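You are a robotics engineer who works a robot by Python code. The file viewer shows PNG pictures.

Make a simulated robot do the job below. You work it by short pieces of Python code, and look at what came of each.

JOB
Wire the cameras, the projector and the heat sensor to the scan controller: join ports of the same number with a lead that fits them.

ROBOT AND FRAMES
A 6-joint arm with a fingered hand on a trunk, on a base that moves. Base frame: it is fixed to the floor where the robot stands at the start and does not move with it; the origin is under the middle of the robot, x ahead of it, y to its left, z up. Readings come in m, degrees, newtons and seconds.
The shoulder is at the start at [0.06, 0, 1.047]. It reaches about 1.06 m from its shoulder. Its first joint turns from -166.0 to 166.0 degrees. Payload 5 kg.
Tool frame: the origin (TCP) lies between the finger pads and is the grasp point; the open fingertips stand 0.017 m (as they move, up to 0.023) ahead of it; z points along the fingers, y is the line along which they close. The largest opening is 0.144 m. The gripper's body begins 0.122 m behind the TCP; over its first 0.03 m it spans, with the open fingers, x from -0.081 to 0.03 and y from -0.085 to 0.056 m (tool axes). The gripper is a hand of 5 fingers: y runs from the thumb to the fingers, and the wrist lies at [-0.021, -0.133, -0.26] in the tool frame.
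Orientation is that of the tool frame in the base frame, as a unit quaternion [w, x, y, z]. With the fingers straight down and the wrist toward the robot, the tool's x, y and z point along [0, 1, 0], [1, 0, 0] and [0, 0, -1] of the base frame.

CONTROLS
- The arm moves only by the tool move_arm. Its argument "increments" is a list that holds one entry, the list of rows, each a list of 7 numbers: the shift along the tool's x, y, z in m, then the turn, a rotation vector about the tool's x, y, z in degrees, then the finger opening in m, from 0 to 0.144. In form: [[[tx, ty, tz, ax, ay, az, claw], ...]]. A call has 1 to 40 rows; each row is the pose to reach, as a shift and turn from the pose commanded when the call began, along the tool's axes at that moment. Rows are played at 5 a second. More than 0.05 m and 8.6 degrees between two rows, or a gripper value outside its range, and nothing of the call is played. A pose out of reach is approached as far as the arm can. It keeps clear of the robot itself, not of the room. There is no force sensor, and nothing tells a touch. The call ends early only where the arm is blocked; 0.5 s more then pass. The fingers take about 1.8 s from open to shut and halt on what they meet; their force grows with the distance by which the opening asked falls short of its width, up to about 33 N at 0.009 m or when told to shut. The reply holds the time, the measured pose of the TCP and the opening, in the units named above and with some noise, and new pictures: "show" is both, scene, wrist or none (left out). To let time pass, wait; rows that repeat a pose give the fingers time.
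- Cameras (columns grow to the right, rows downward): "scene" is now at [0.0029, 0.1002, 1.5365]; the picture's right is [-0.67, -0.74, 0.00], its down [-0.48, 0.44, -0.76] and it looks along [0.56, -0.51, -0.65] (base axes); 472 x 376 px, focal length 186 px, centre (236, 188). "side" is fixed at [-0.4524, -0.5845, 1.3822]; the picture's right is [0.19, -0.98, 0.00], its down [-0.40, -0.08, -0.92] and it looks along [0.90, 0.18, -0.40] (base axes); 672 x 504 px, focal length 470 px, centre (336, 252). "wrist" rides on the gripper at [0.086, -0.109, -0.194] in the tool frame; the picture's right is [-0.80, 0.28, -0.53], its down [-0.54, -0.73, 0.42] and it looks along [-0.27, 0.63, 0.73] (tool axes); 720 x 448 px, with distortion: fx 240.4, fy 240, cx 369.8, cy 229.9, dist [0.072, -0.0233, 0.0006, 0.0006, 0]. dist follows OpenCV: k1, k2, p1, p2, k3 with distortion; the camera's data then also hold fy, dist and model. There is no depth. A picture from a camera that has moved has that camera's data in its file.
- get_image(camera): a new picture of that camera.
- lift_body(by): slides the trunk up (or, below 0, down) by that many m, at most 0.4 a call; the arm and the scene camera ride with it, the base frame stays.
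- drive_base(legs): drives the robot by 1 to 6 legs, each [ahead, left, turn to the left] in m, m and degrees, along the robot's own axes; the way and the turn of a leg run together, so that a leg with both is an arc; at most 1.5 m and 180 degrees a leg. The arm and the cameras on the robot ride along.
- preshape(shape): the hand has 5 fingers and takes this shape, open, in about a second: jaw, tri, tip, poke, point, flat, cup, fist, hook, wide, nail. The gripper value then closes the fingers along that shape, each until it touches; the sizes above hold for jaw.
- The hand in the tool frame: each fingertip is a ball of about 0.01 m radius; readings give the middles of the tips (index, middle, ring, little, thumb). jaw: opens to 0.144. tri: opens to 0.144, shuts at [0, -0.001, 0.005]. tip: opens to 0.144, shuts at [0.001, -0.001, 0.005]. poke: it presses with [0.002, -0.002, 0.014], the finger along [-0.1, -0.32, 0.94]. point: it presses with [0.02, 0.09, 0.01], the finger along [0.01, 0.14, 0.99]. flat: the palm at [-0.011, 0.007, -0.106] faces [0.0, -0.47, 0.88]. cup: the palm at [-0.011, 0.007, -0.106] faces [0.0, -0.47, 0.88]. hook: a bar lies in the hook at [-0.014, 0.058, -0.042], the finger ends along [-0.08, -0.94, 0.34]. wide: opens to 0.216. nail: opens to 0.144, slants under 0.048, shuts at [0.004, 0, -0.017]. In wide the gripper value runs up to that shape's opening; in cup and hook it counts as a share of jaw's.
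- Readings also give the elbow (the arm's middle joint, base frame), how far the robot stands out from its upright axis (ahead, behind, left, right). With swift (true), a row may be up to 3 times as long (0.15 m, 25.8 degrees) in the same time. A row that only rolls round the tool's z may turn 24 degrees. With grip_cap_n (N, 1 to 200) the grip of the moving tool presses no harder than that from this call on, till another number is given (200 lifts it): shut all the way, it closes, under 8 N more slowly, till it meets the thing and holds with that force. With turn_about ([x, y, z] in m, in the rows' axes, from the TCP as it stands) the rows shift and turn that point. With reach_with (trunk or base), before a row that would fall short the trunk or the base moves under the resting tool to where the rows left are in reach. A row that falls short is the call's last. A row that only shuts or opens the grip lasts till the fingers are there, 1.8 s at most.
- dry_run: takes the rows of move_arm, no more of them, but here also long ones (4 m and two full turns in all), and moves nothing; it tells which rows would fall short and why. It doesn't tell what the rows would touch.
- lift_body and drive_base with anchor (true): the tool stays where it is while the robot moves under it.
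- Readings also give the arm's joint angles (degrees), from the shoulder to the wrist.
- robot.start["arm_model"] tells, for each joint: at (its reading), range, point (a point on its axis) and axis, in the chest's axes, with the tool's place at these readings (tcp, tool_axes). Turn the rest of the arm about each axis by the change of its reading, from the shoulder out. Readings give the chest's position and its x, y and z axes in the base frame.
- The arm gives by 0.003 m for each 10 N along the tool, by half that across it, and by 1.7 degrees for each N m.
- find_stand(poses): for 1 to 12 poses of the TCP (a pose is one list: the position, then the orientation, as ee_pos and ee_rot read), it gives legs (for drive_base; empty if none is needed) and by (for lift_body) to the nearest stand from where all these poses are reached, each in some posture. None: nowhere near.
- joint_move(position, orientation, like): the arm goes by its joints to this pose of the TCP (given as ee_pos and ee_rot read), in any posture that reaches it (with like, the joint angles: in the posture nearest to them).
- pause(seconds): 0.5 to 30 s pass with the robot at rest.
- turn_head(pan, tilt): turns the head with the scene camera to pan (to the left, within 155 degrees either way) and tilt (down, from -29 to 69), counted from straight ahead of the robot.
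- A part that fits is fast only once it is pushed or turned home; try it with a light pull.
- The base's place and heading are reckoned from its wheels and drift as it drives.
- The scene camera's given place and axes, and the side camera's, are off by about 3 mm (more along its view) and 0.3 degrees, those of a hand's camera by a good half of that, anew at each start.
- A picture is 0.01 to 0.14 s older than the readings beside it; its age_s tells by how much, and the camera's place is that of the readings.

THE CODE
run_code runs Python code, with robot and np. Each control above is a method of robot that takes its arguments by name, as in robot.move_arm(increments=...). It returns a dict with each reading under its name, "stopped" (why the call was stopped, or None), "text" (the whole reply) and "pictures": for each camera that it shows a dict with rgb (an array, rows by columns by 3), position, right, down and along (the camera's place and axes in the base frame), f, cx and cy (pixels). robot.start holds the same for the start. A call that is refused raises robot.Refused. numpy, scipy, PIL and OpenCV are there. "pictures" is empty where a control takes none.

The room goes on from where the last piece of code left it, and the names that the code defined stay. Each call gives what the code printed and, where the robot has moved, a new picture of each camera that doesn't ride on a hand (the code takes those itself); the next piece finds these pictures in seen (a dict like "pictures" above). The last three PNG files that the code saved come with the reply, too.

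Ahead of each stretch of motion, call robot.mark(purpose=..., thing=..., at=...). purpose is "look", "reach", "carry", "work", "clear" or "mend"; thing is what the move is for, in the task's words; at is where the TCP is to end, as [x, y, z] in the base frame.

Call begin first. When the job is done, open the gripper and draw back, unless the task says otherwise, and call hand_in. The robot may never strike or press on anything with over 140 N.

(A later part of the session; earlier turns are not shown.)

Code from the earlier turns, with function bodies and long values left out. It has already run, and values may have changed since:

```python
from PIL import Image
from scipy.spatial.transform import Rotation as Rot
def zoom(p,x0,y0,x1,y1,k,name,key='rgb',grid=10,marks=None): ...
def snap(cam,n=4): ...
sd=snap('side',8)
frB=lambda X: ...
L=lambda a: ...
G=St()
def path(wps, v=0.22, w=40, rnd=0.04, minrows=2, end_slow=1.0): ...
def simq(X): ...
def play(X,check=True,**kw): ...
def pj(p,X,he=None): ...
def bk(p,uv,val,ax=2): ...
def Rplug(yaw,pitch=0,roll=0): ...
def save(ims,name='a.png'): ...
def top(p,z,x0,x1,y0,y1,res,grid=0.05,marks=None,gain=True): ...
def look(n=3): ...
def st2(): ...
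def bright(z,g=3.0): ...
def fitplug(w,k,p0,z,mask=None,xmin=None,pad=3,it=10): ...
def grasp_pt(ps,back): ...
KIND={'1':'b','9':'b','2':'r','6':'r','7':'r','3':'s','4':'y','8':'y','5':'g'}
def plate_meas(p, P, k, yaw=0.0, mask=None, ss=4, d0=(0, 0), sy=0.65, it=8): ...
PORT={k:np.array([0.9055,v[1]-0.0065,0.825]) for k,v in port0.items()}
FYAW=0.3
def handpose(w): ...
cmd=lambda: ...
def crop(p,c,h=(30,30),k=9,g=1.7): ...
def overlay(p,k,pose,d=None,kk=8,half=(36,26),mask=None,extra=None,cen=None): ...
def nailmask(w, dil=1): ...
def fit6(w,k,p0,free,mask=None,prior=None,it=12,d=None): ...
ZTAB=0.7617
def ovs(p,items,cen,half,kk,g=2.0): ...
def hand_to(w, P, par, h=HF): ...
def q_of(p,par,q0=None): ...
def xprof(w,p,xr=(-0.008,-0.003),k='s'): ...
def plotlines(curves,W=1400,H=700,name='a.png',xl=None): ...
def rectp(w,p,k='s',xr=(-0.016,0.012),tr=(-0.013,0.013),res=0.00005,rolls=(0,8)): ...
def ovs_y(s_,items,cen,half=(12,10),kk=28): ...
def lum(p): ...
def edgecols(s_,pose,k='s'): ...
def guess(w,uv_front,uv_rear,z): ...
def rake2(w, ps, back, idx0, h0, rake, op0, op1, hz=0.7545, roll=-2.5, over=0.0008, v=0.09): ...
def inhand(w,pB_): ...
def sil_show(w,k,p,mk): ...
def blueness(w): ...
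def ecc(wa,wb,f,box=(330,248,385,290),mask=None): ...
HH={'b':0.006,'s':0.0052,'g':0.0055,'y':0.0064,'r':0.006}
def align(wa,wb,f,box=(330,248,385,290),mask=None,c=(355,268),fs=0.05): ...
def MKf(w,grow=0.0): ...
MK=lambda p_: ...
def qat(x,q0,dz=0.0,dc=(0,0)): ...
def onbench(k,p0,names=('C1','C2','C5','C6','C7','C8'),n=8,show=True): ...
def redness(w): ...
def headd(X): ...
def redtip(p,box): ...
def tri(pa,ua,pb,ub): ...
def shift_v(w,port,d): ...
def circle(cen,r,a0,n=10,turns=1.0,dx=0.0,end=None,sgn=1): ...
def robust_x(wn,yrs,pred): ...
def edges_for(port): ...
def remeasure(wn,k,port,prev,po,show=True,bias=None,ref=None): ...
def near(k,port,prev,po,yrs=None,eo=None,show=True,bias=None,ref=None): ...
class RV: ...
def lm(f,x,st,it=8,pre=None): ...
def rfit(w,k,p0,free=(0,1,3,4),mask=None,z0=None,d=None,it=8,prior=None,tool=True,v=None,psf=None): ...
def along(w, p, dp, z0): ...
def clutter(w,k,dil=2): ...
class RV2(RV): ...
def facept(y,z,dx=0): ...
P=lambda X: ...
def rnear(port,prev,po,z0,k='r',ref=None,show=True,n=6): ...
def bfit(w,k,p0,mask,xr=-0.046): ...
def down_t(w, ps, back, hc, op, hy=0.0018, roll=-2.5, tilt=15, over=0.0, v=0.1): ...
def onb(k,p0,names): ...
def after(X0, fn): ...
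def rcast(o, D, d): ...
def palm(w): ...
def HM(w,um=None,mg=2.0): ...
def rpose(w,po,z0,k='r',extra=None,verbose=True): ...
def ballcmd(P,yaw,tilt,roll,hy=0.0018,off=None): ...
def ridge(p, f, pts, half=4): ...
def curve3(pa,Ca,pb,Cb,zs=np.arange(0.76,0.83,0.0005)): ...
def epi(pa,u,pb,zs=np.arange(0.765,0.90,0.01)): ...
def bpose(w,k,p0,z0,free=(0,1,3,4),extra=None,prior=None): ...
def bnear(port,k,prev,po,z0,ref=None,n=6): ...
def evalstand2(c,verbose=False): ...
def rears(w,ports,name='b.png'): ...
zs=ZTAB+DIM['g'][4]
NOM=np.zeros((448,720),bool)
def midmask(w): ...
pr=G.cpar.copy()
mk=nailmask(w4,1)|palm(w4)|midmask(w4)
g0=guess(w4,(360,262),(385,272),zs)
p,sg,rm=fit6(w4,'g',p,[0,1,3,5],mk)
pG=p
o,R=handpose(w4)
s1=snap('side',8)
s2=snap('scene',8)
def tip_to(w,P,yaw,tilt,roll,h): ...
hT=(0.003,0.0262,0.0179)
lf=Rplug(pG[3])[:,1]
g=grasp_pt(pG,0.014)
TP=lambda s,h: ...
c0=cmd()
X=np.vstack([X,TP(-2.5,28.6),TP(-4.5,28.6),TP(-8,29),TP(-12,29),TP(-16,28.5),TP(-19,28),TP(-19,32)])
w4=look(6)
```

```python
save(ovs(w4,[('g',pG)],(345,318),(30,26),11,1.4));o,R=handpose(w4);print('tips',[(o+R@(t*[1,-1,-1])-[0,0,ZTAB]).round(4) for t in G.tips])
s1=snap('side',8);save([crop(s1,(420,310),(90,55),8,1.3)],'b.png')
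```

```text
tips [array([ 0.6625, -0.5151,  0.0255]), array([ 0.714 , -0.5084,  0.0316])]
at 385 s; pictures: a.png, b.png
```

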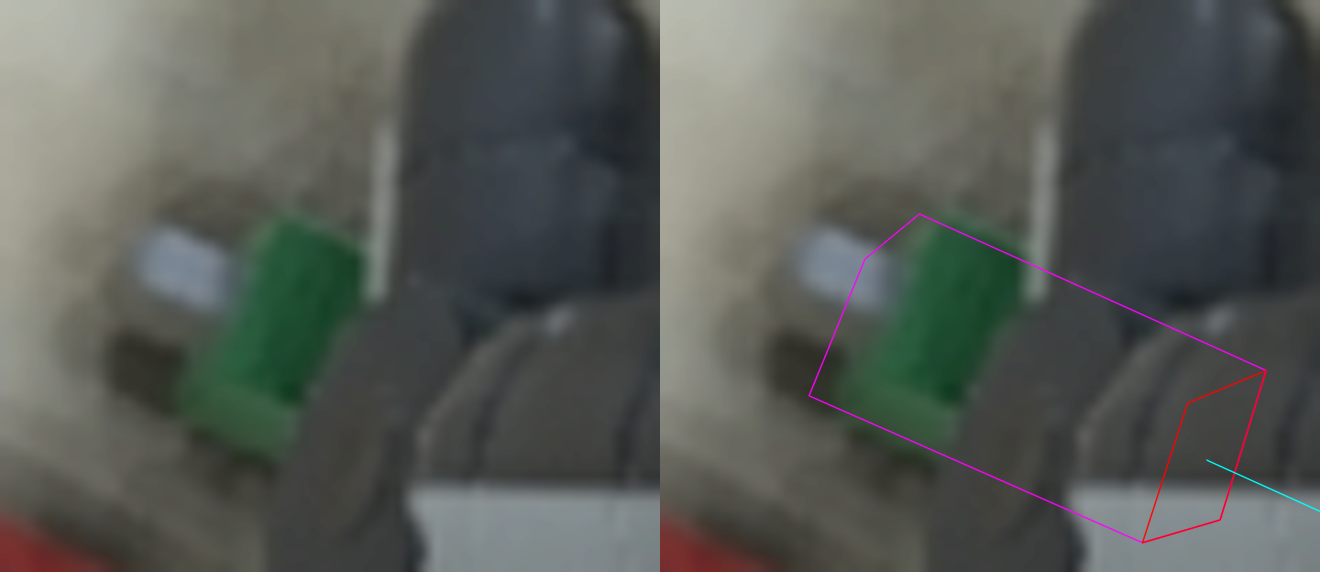

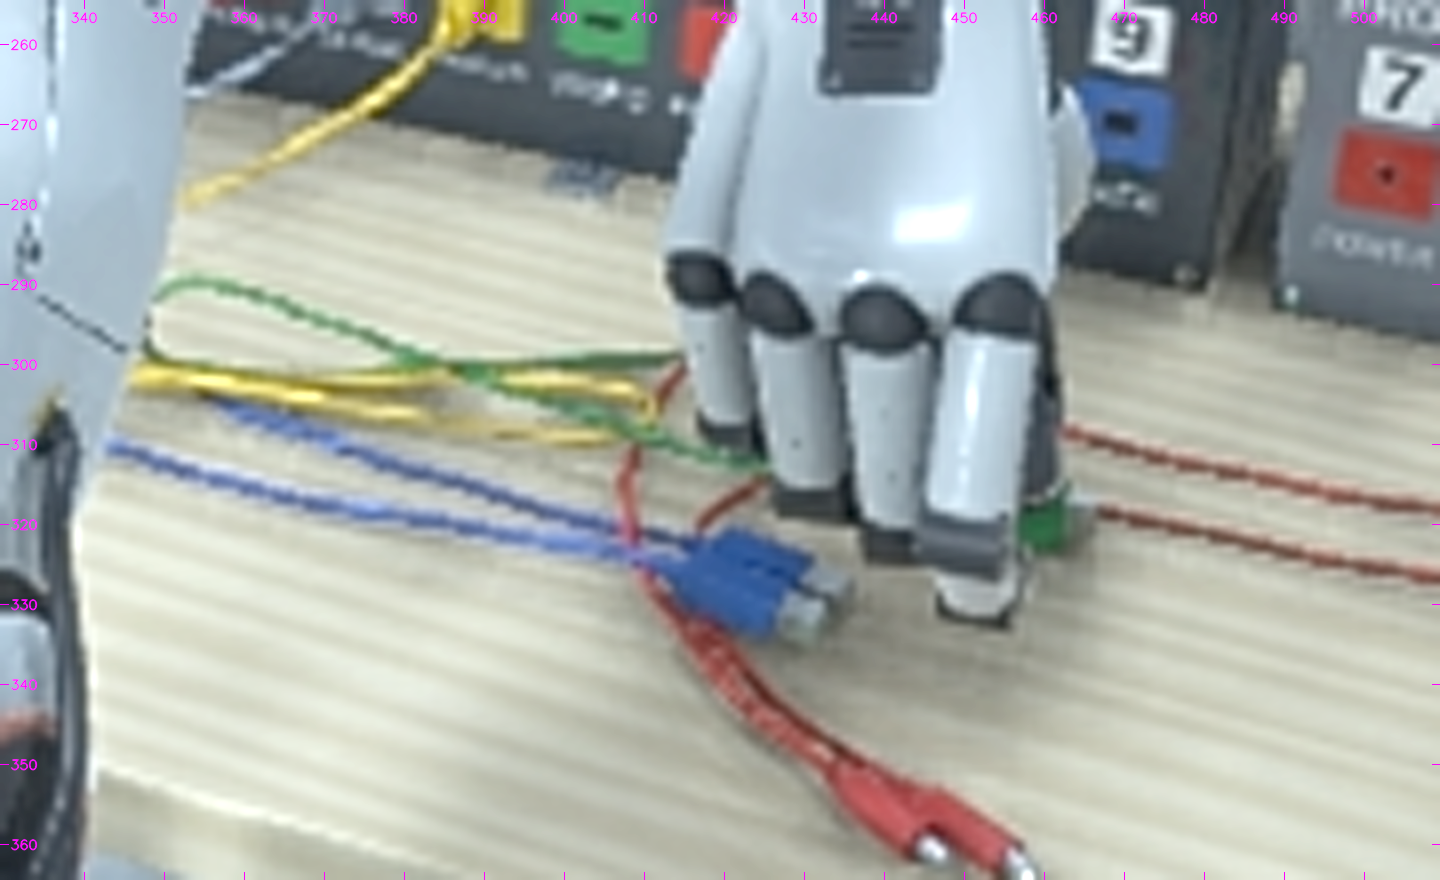

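```python
hT=(0.003,0.0265,0.018);g=grasp_pt(pG,0.016);g[2]=ZTAB
X=np.array([TP(-12,33),TP(-4,33),TP(-2.5,31),TP(-2.5,28.5),TP(-2.5,27)]);play(X)
w5=look(6);st2();w5['corr']=np.zeros(6);o,R=handpose(w5);print('tips',[((o+R@(t*[1,-1,-1])-g)*1000).round(1) for t in G.tips]);save(ovs(w5,[('g',pG)],(355,300),(36,32),9,1.4))
```

```text
t 386.4 tcp [ 0.7054 -0.5088  0.7728] [-83.77  11.98   2.62] dev mm [ 2.7 -0.9  2.7] [ 0.14 -0.08 -0.25] open 0.0306 tips [  3.3  25.3 -14.9   3.7 -25.9 -19.2]
tips [array([-53.2,  -7.4,  24.5]), array([-2.6, -1.3, 31.1])]
at 386 s; pictures: scene, side, a.png
```

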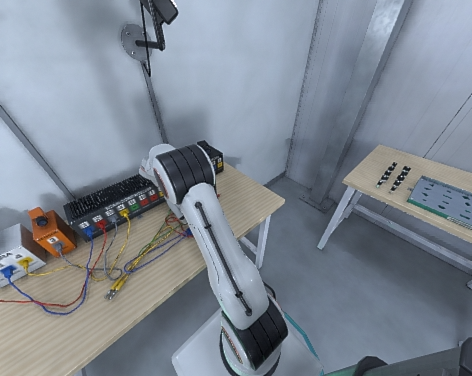

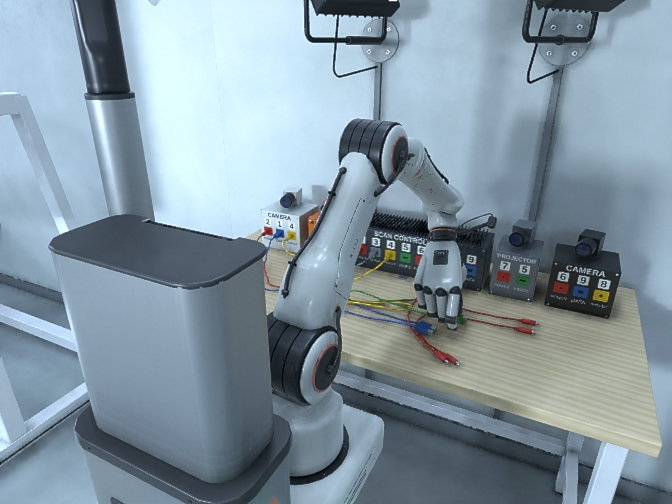

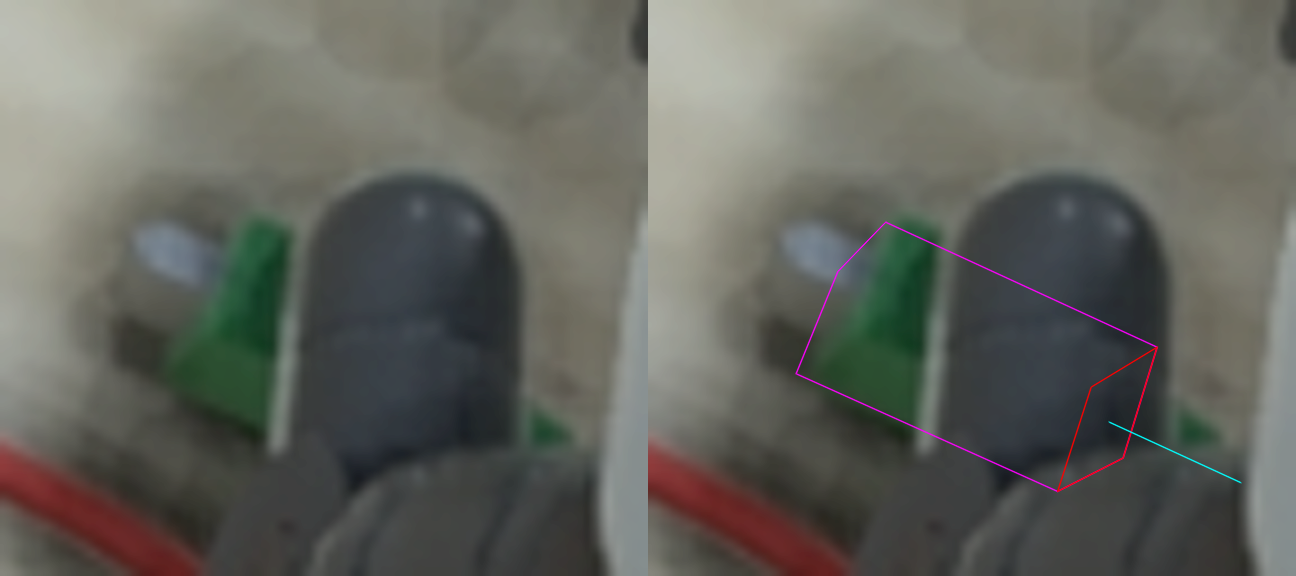

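```python
play(np.array([TP(-5.5,28),TP(-9,29),TP(-13,29)]))
w5=look(6);st2();w5['corr']=np.zeros(6);o,R=handpose(w5);print('tips',[((o+R@(t*[1,-1,-1])-g)*1000).round(1) for t in G.tips]);save(ovs(w5,[('g',pG)],(350,305),(36,32),9,1.4))
```

```text
t 387.4 tcp [ 0.7117 -0.5077  0.7732] [-83.34  12.06   3.  ] dev mm [ 3.8 -1.6  5.4] [0.45 0.02 0.45] open 0.0299 tips [  3.3  25.3 -14.9   2.8 -25.9 -18.2]
tips [array([-46.9,  -6.4,  24.8]), array([ 3.6,  0.7, 30.5])]
at 387 s; pictures: scene, side, a.png
```

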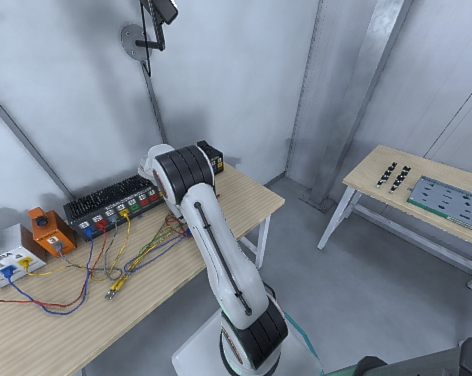

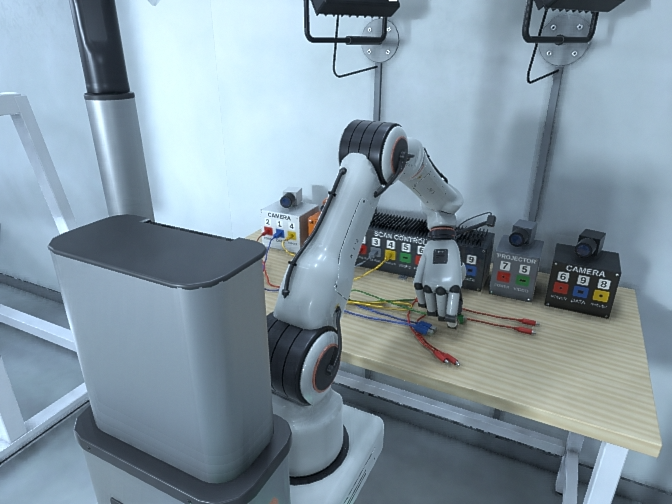

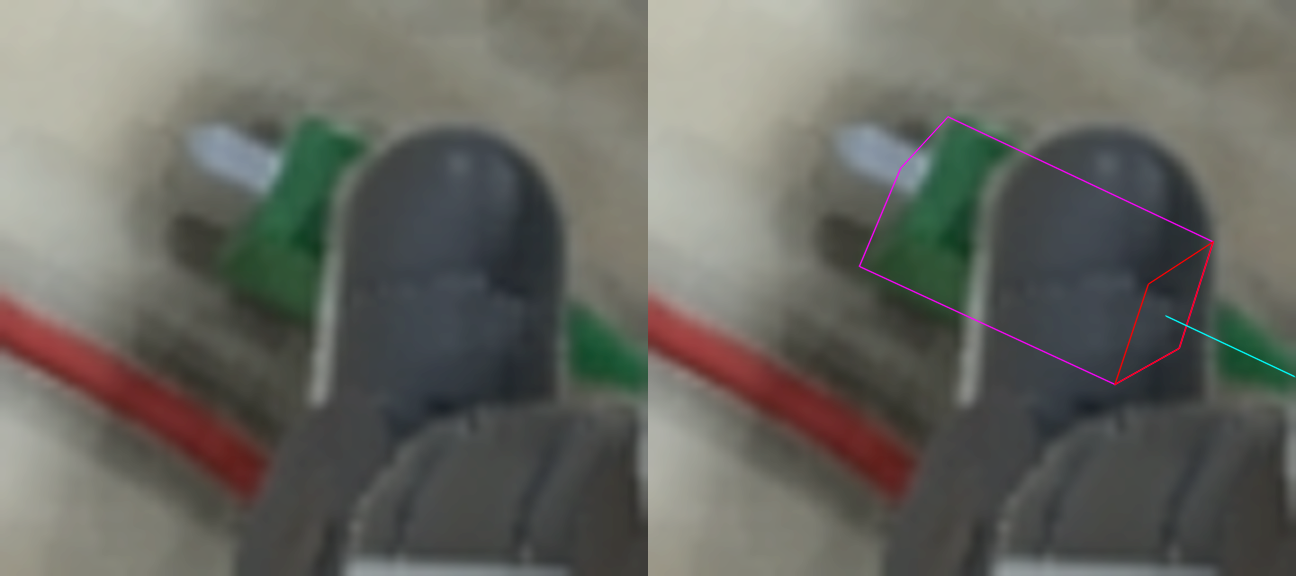

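```python
play(np.array([np.r_[G.cp+[0,0,d_],G.cpar,0.03] for d_ in (0.008,0.02)]))
def side(n=8):
    s=snap('side',n);s['corr']=sd['corr'].copy();return s
s1=side();s2=snap('scene',10)
def greenness(w):
    im=w['rgb'].astype(np.float32);return (2*im[...,1]-im[...,0]-im[...,2])/(im.sum(2)/3+10)
# scene camera: correct with the port plates
s2['corr']=np.zeros(6);ob=[(k,plate_meas(s2,PORT[k],KIND[k[1]],FYAW,it=12)) for k in ['C5','C6','C7']];print([(k,None if r is None else r[1].round(2)) for k,r in ob])
save([crop(s1,(390,305),(60,35),10,1.3),crop(s2,(155,245),(35,35),10,1.2)],'a.png')
```

```text
[('C5', array([ 2.32, -0.54])), ('C6', array([ 1.98, -0.32])), ('C7', array([ 1.95, -0.59]))]
at 388 s; pictures: scene, side, a.png
```

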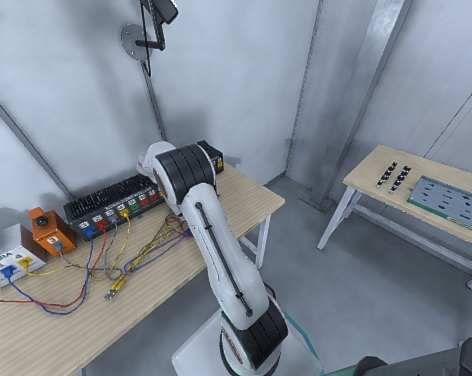

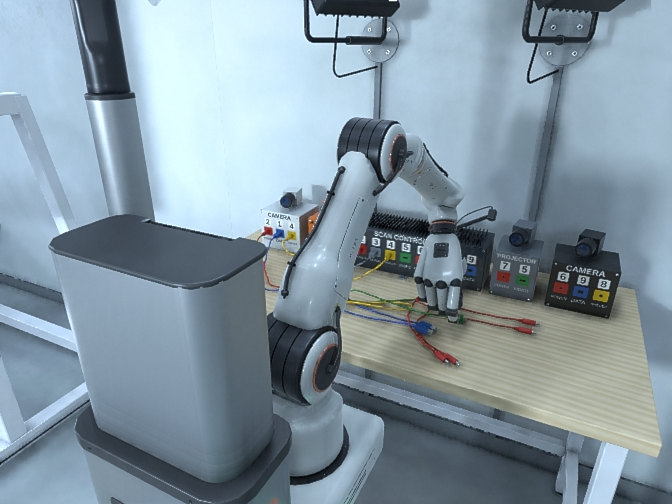

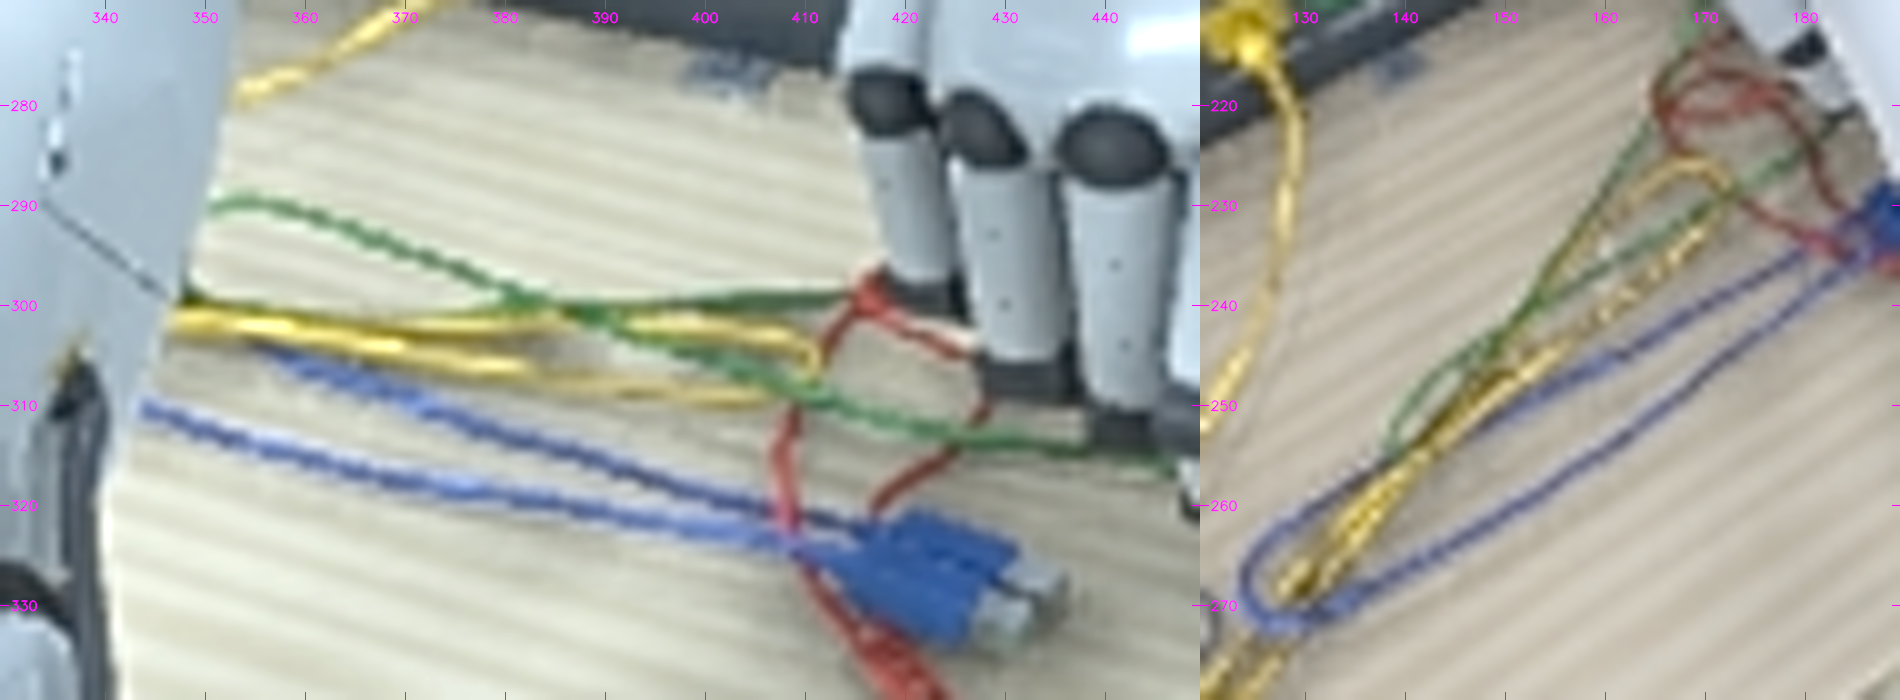

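```python
OFF=np.array([0.0028,-0.001,0.0003])
IP=lambda x,y,h,op=0.008:np.r_[ballcmd([x,y,ZTAB+h],-80,5,0,hy=-0.0135),op]
X=path([IP(0.70,-0.47,0.06,0.02),IP(0.722,-0.275,0.066),IP(0.720,-0.262,0.047)],v=0.2,rnd=0.015)
X=np.vstack([X,IP(0.711,-0.262,0.042),IP(0.698,-0.262,0.037),IP(0.685,-0.262,0.030),IP(0.675,-0.262,0.023),IP(0.672,-0.262,0.021)]);print(simq(X))
robot.mark(purpose='mend',thing='green lead, laid over flat',at=L(frB(X[-1,:3])))
play(X);w5=look(4);st2();save([bright(zoom(w5,0,0,720,448,2,None,grid=50),1.2)],'a.png')
```

```text
{'err': np.float64(0.0001), 'smin': np.float64(0.073), 'dq': array([3., 2., 0., 4., 2., 4., 5.]), 'q': array([-17.,  36.,   0.,  86., -39., 117., 149.]), 'lo': array([-17.,  34.,   0.,  73., -53., 112., 130.]), 'hi': array([  5.,  42.,   0.,  87., -39., 131., 149.])}
t 391.6 tcp [ 0.6834 -0.2566  0.7654] [-79.77   4.89  -0.1 ] dev mm [ 1.4 -0.6  0.5] [ 0.23 -0.11 -0.1 ] open 0.009 tips [  4.4  14.6 -15.1   3.1 -15.8 -18.1]
at 392 s; pictures: scene, side, a.png
```

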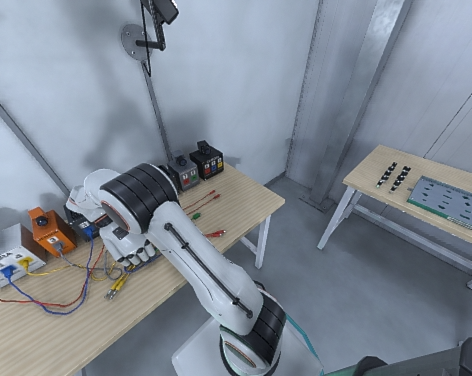

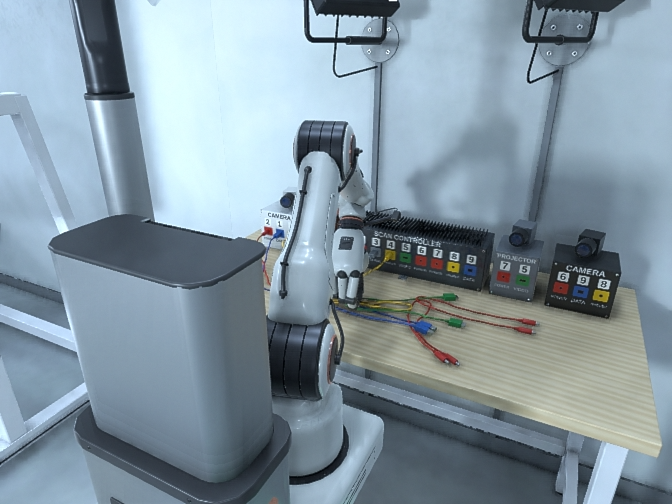

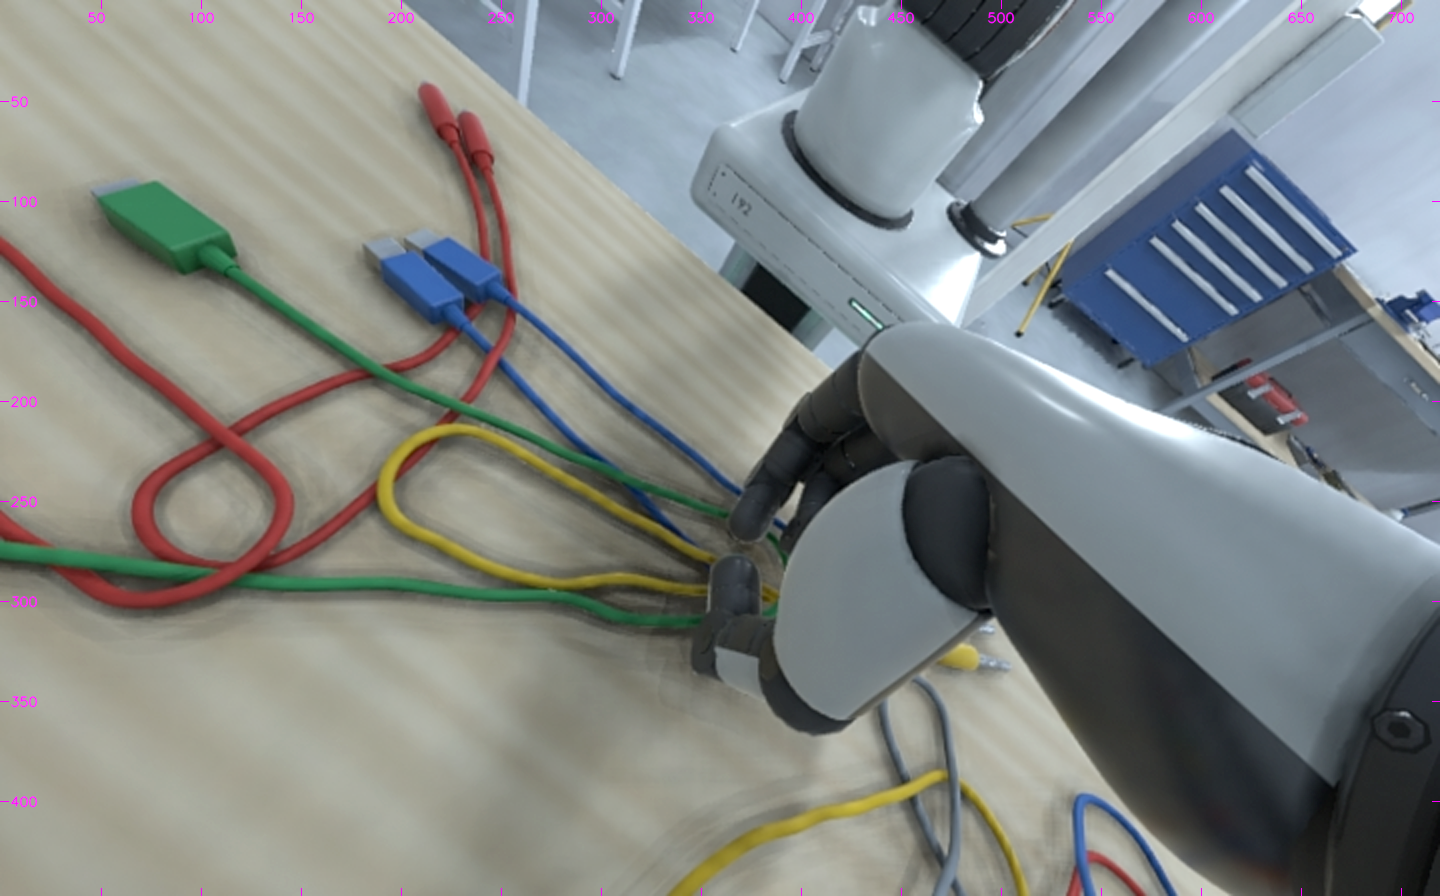

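```python
w5['corr']=np.zeros(6);z=ZTAB+HH['g'];g0=guess(w5,(64,99),(104,122),z+0.005);ps,rm=fitplug(w5,'g',np.r_[g0[:2],z,g0[2],0,0],z,NOM);print(ps,rm)
s1=side();save([crop(s1,(420,310),(90,45),8,1.3)],'b.png')
hv=ballcmd(np.r_[grasp_pt(ps,0.012)[:2],ZTAB+0.05],ps[3],13,4.5);hv[:2]-=0.006*Rplug(ps[3])[:2,1]*-1*0
c0=cmd();X=path([[*(c0[:3]+[0,-0.005,0.04]),*c0[3:],0.012],[*(hv[:3]+[0,0.02,0.012]),*hv[3:],0.031],[*hv,0.031]],v=0.2,rnd=0.02)
robot.mark(purpose='reach',thing='green lead plug',at=L(frB(hv[:3])))
play(X);w1=look(6);st2();w1['corr']=np.zeros(6);save([bright(zoom(w1,200,150,620,448,3,None,grid=50),1.2)],'a.png')
s1=side();save([crop(s1,(420,310),(90,45),8,1.3)],'c.png')
```

```text
[  0.7167  -0.5206   0.7672 -88.5534   0.       0.    ] (2.78, 4.01)
t 394.2 tcp [ 0.7152 -0.5093  0.7929] [-88.17  12.94   4.39] dev mm [ 2.  -1.9 -0.7] [ 0.39 -0.06 -0.11] open 0.0295 tips [  3.1  26.5 -16.2   2.9 -26.6 -17.8]
at 394 s; pictures: scene, side, b.png, a.png, c.png
```

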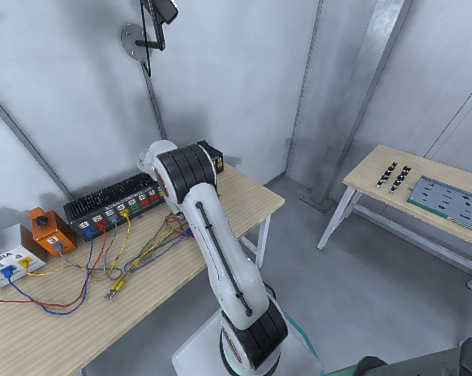

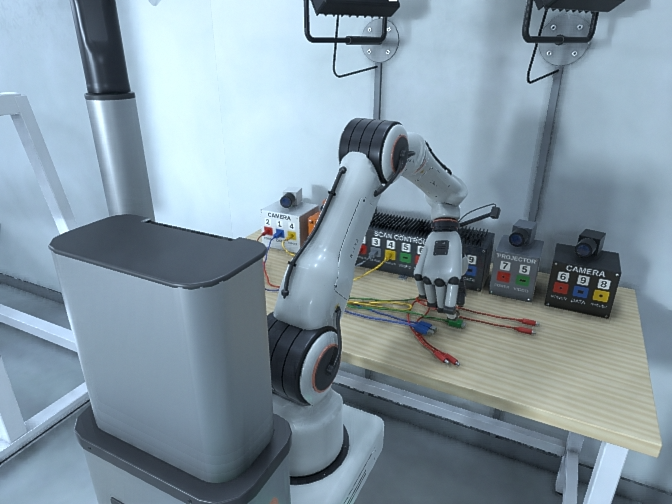

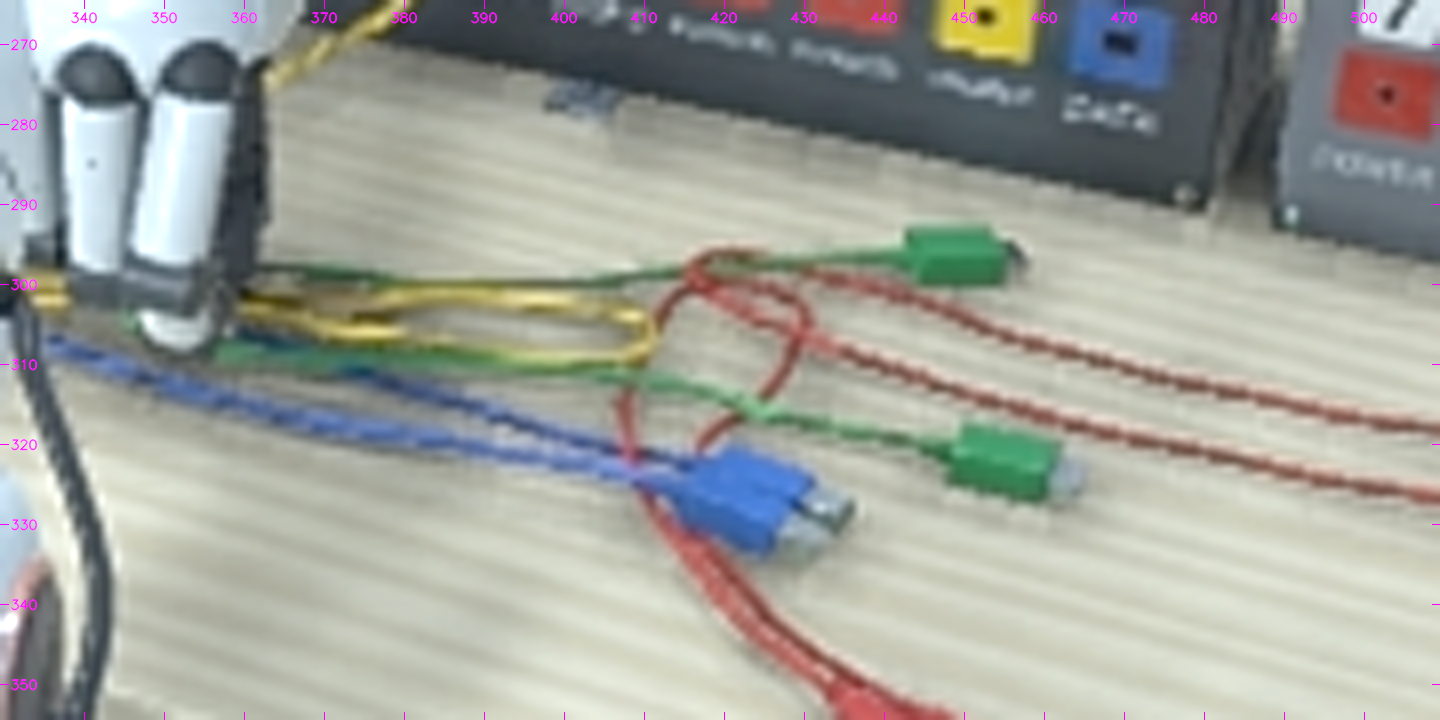

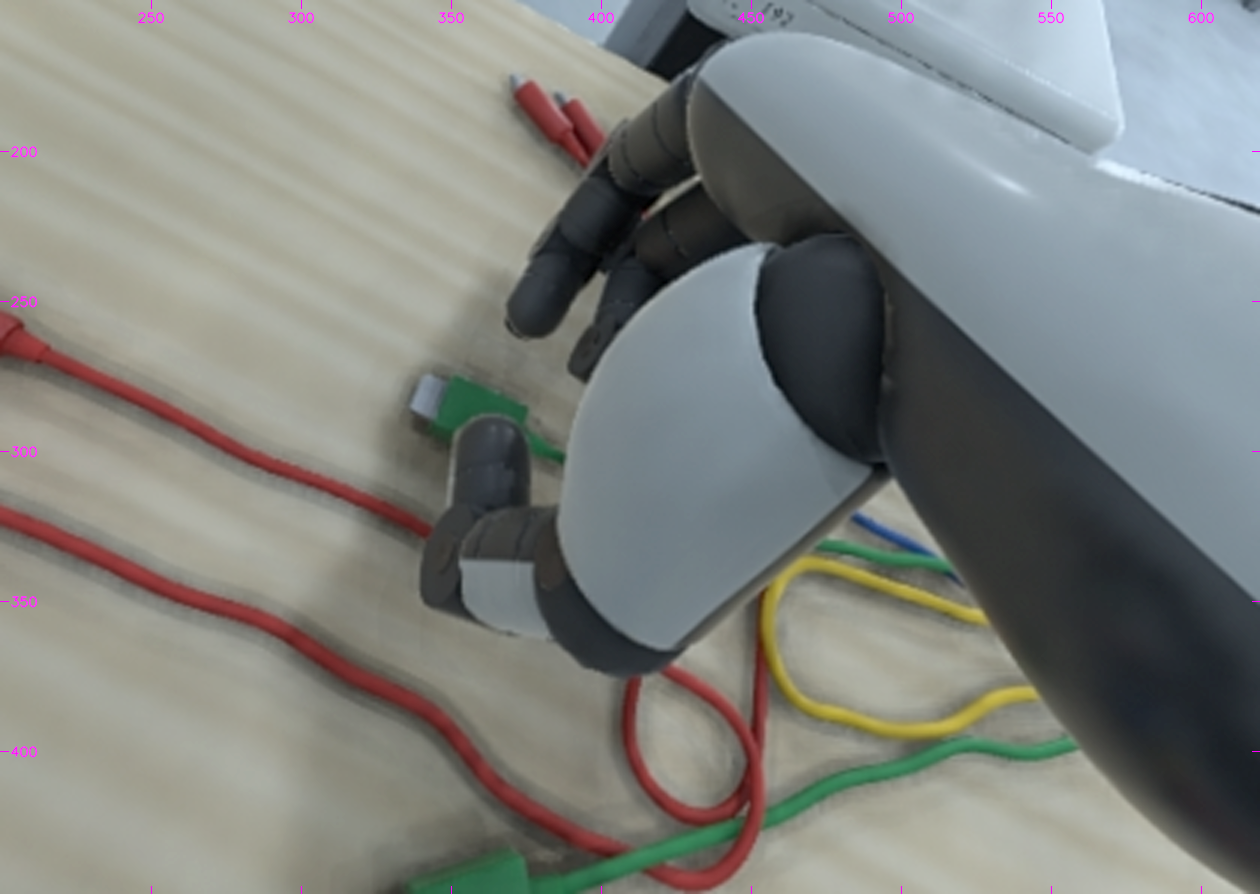

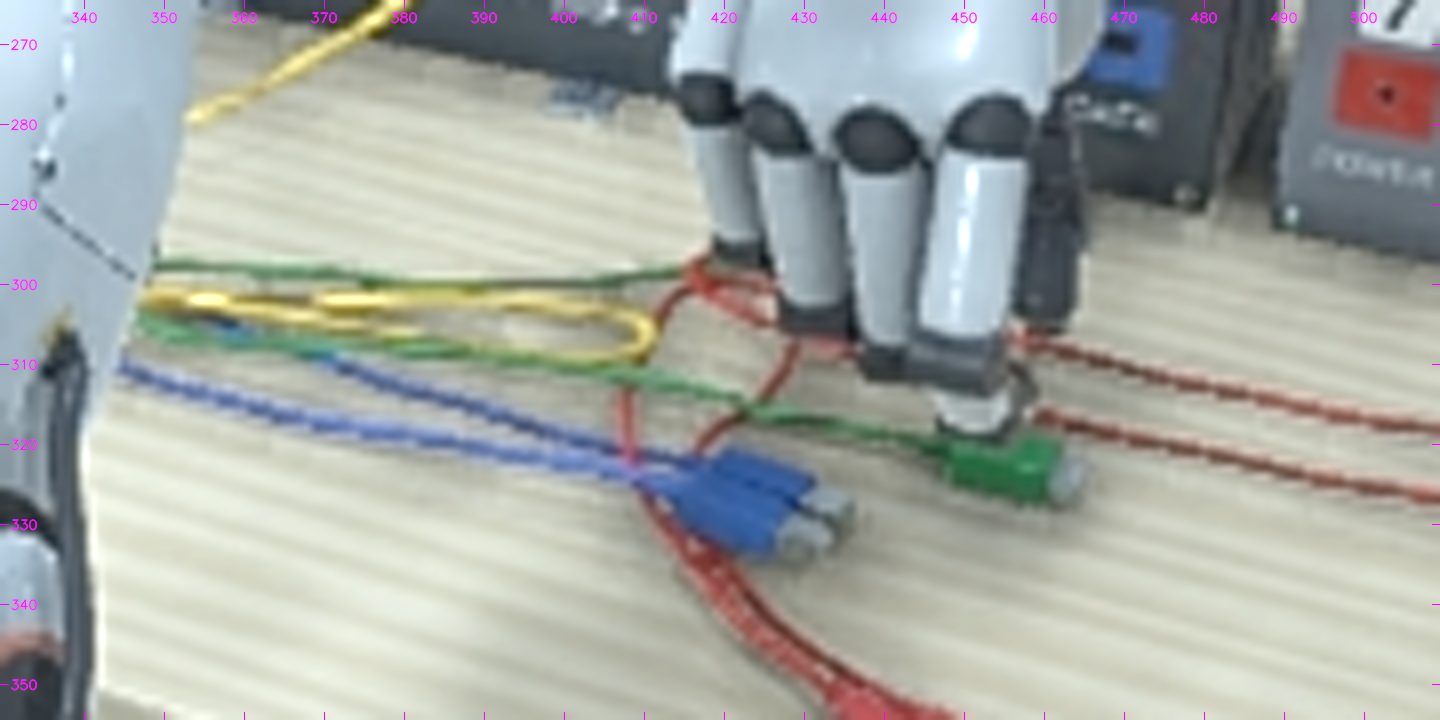

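```python
w1=look(8);st2()
ps,rm=fitplug(w1,'g',ps,ZTAB+HH['g'],nailmask(w1,1));print(ps,rm)
uv=pj(w1,ps[:3]);print(uv)
save([overlay(w1,'g',ps,kk=8,half=(45,35),cen=tuple(uv.astype(int))),crop(w1,tuple(uv.astype(int)),(45,35),8,1.6)],'a.png')
Image.fromarray(bright(w1['rgb'],1.5)).resize((1440,896),Image.BICUBIC).save('b.png')
```

```text
t 394.2 tcp [ 0.7152 -0.5093  0.7929] [-88.17  12.94   4.39] dev mm [ 2.  -1.9 -0.7] [ 0.39 -0.06 -0.11] open 0.0295 tips [  3.1  26.5 -16.2   2.9 -26.6 -17.8]
[  0.7162  -0.522    0.7672 -87.9341   0.       0.    ] (3.08, 6.46)
[346.1922 283.87  ]
at 394 s; pictures: a.png, b.png
```

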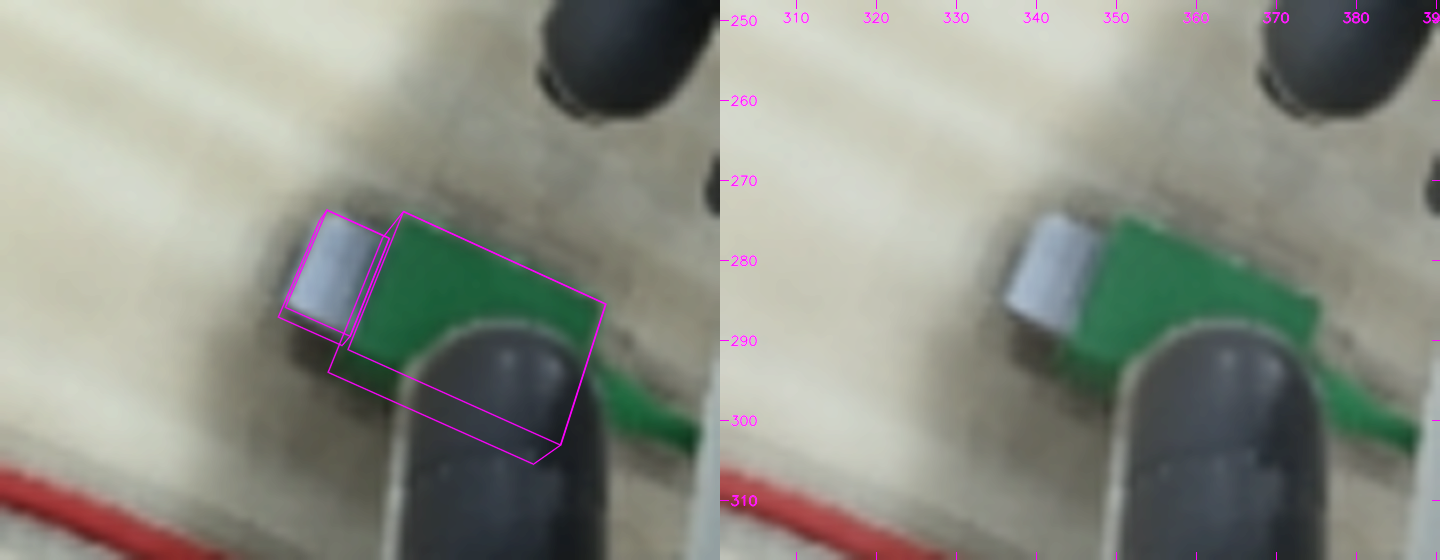

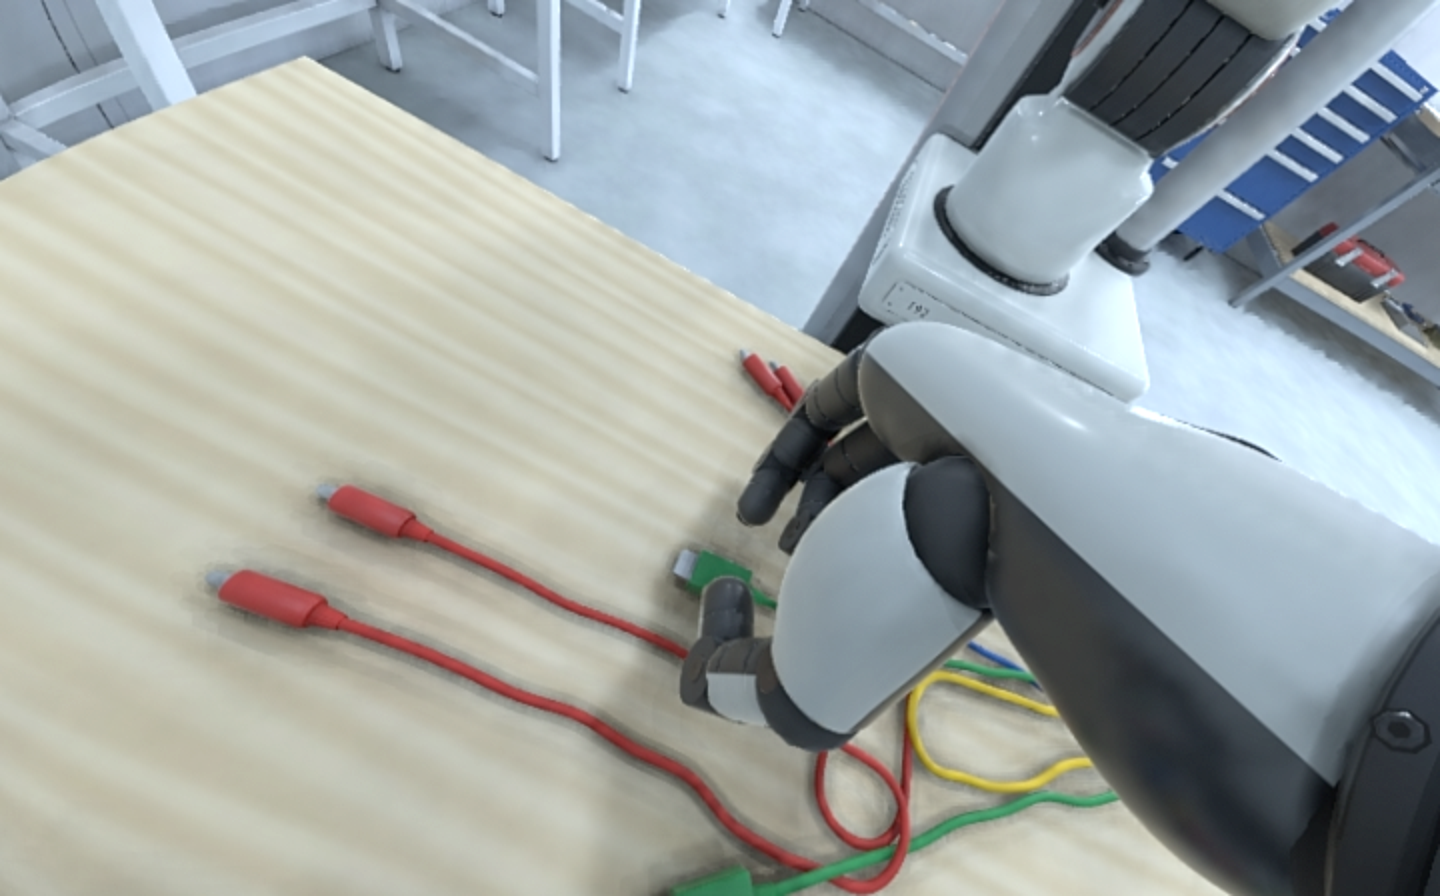

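```python
sc=snap('scene',8)
Image.fromarray(top(sc,ZTAB+0.003,0.46,0.98,-0.9,0.0,0.0007)).save('a.png')
Image.fromarray(top(w1,ZTAB+0.003,0.46,0.98,-0.9,0.0,0.0007)).save('b.png')
s_=side();save([crop(s_,(400,300),(140,90),5,1.2)],'c.png')
```

```text
at 394 s; pictures: a.png, b.png, c.png
```

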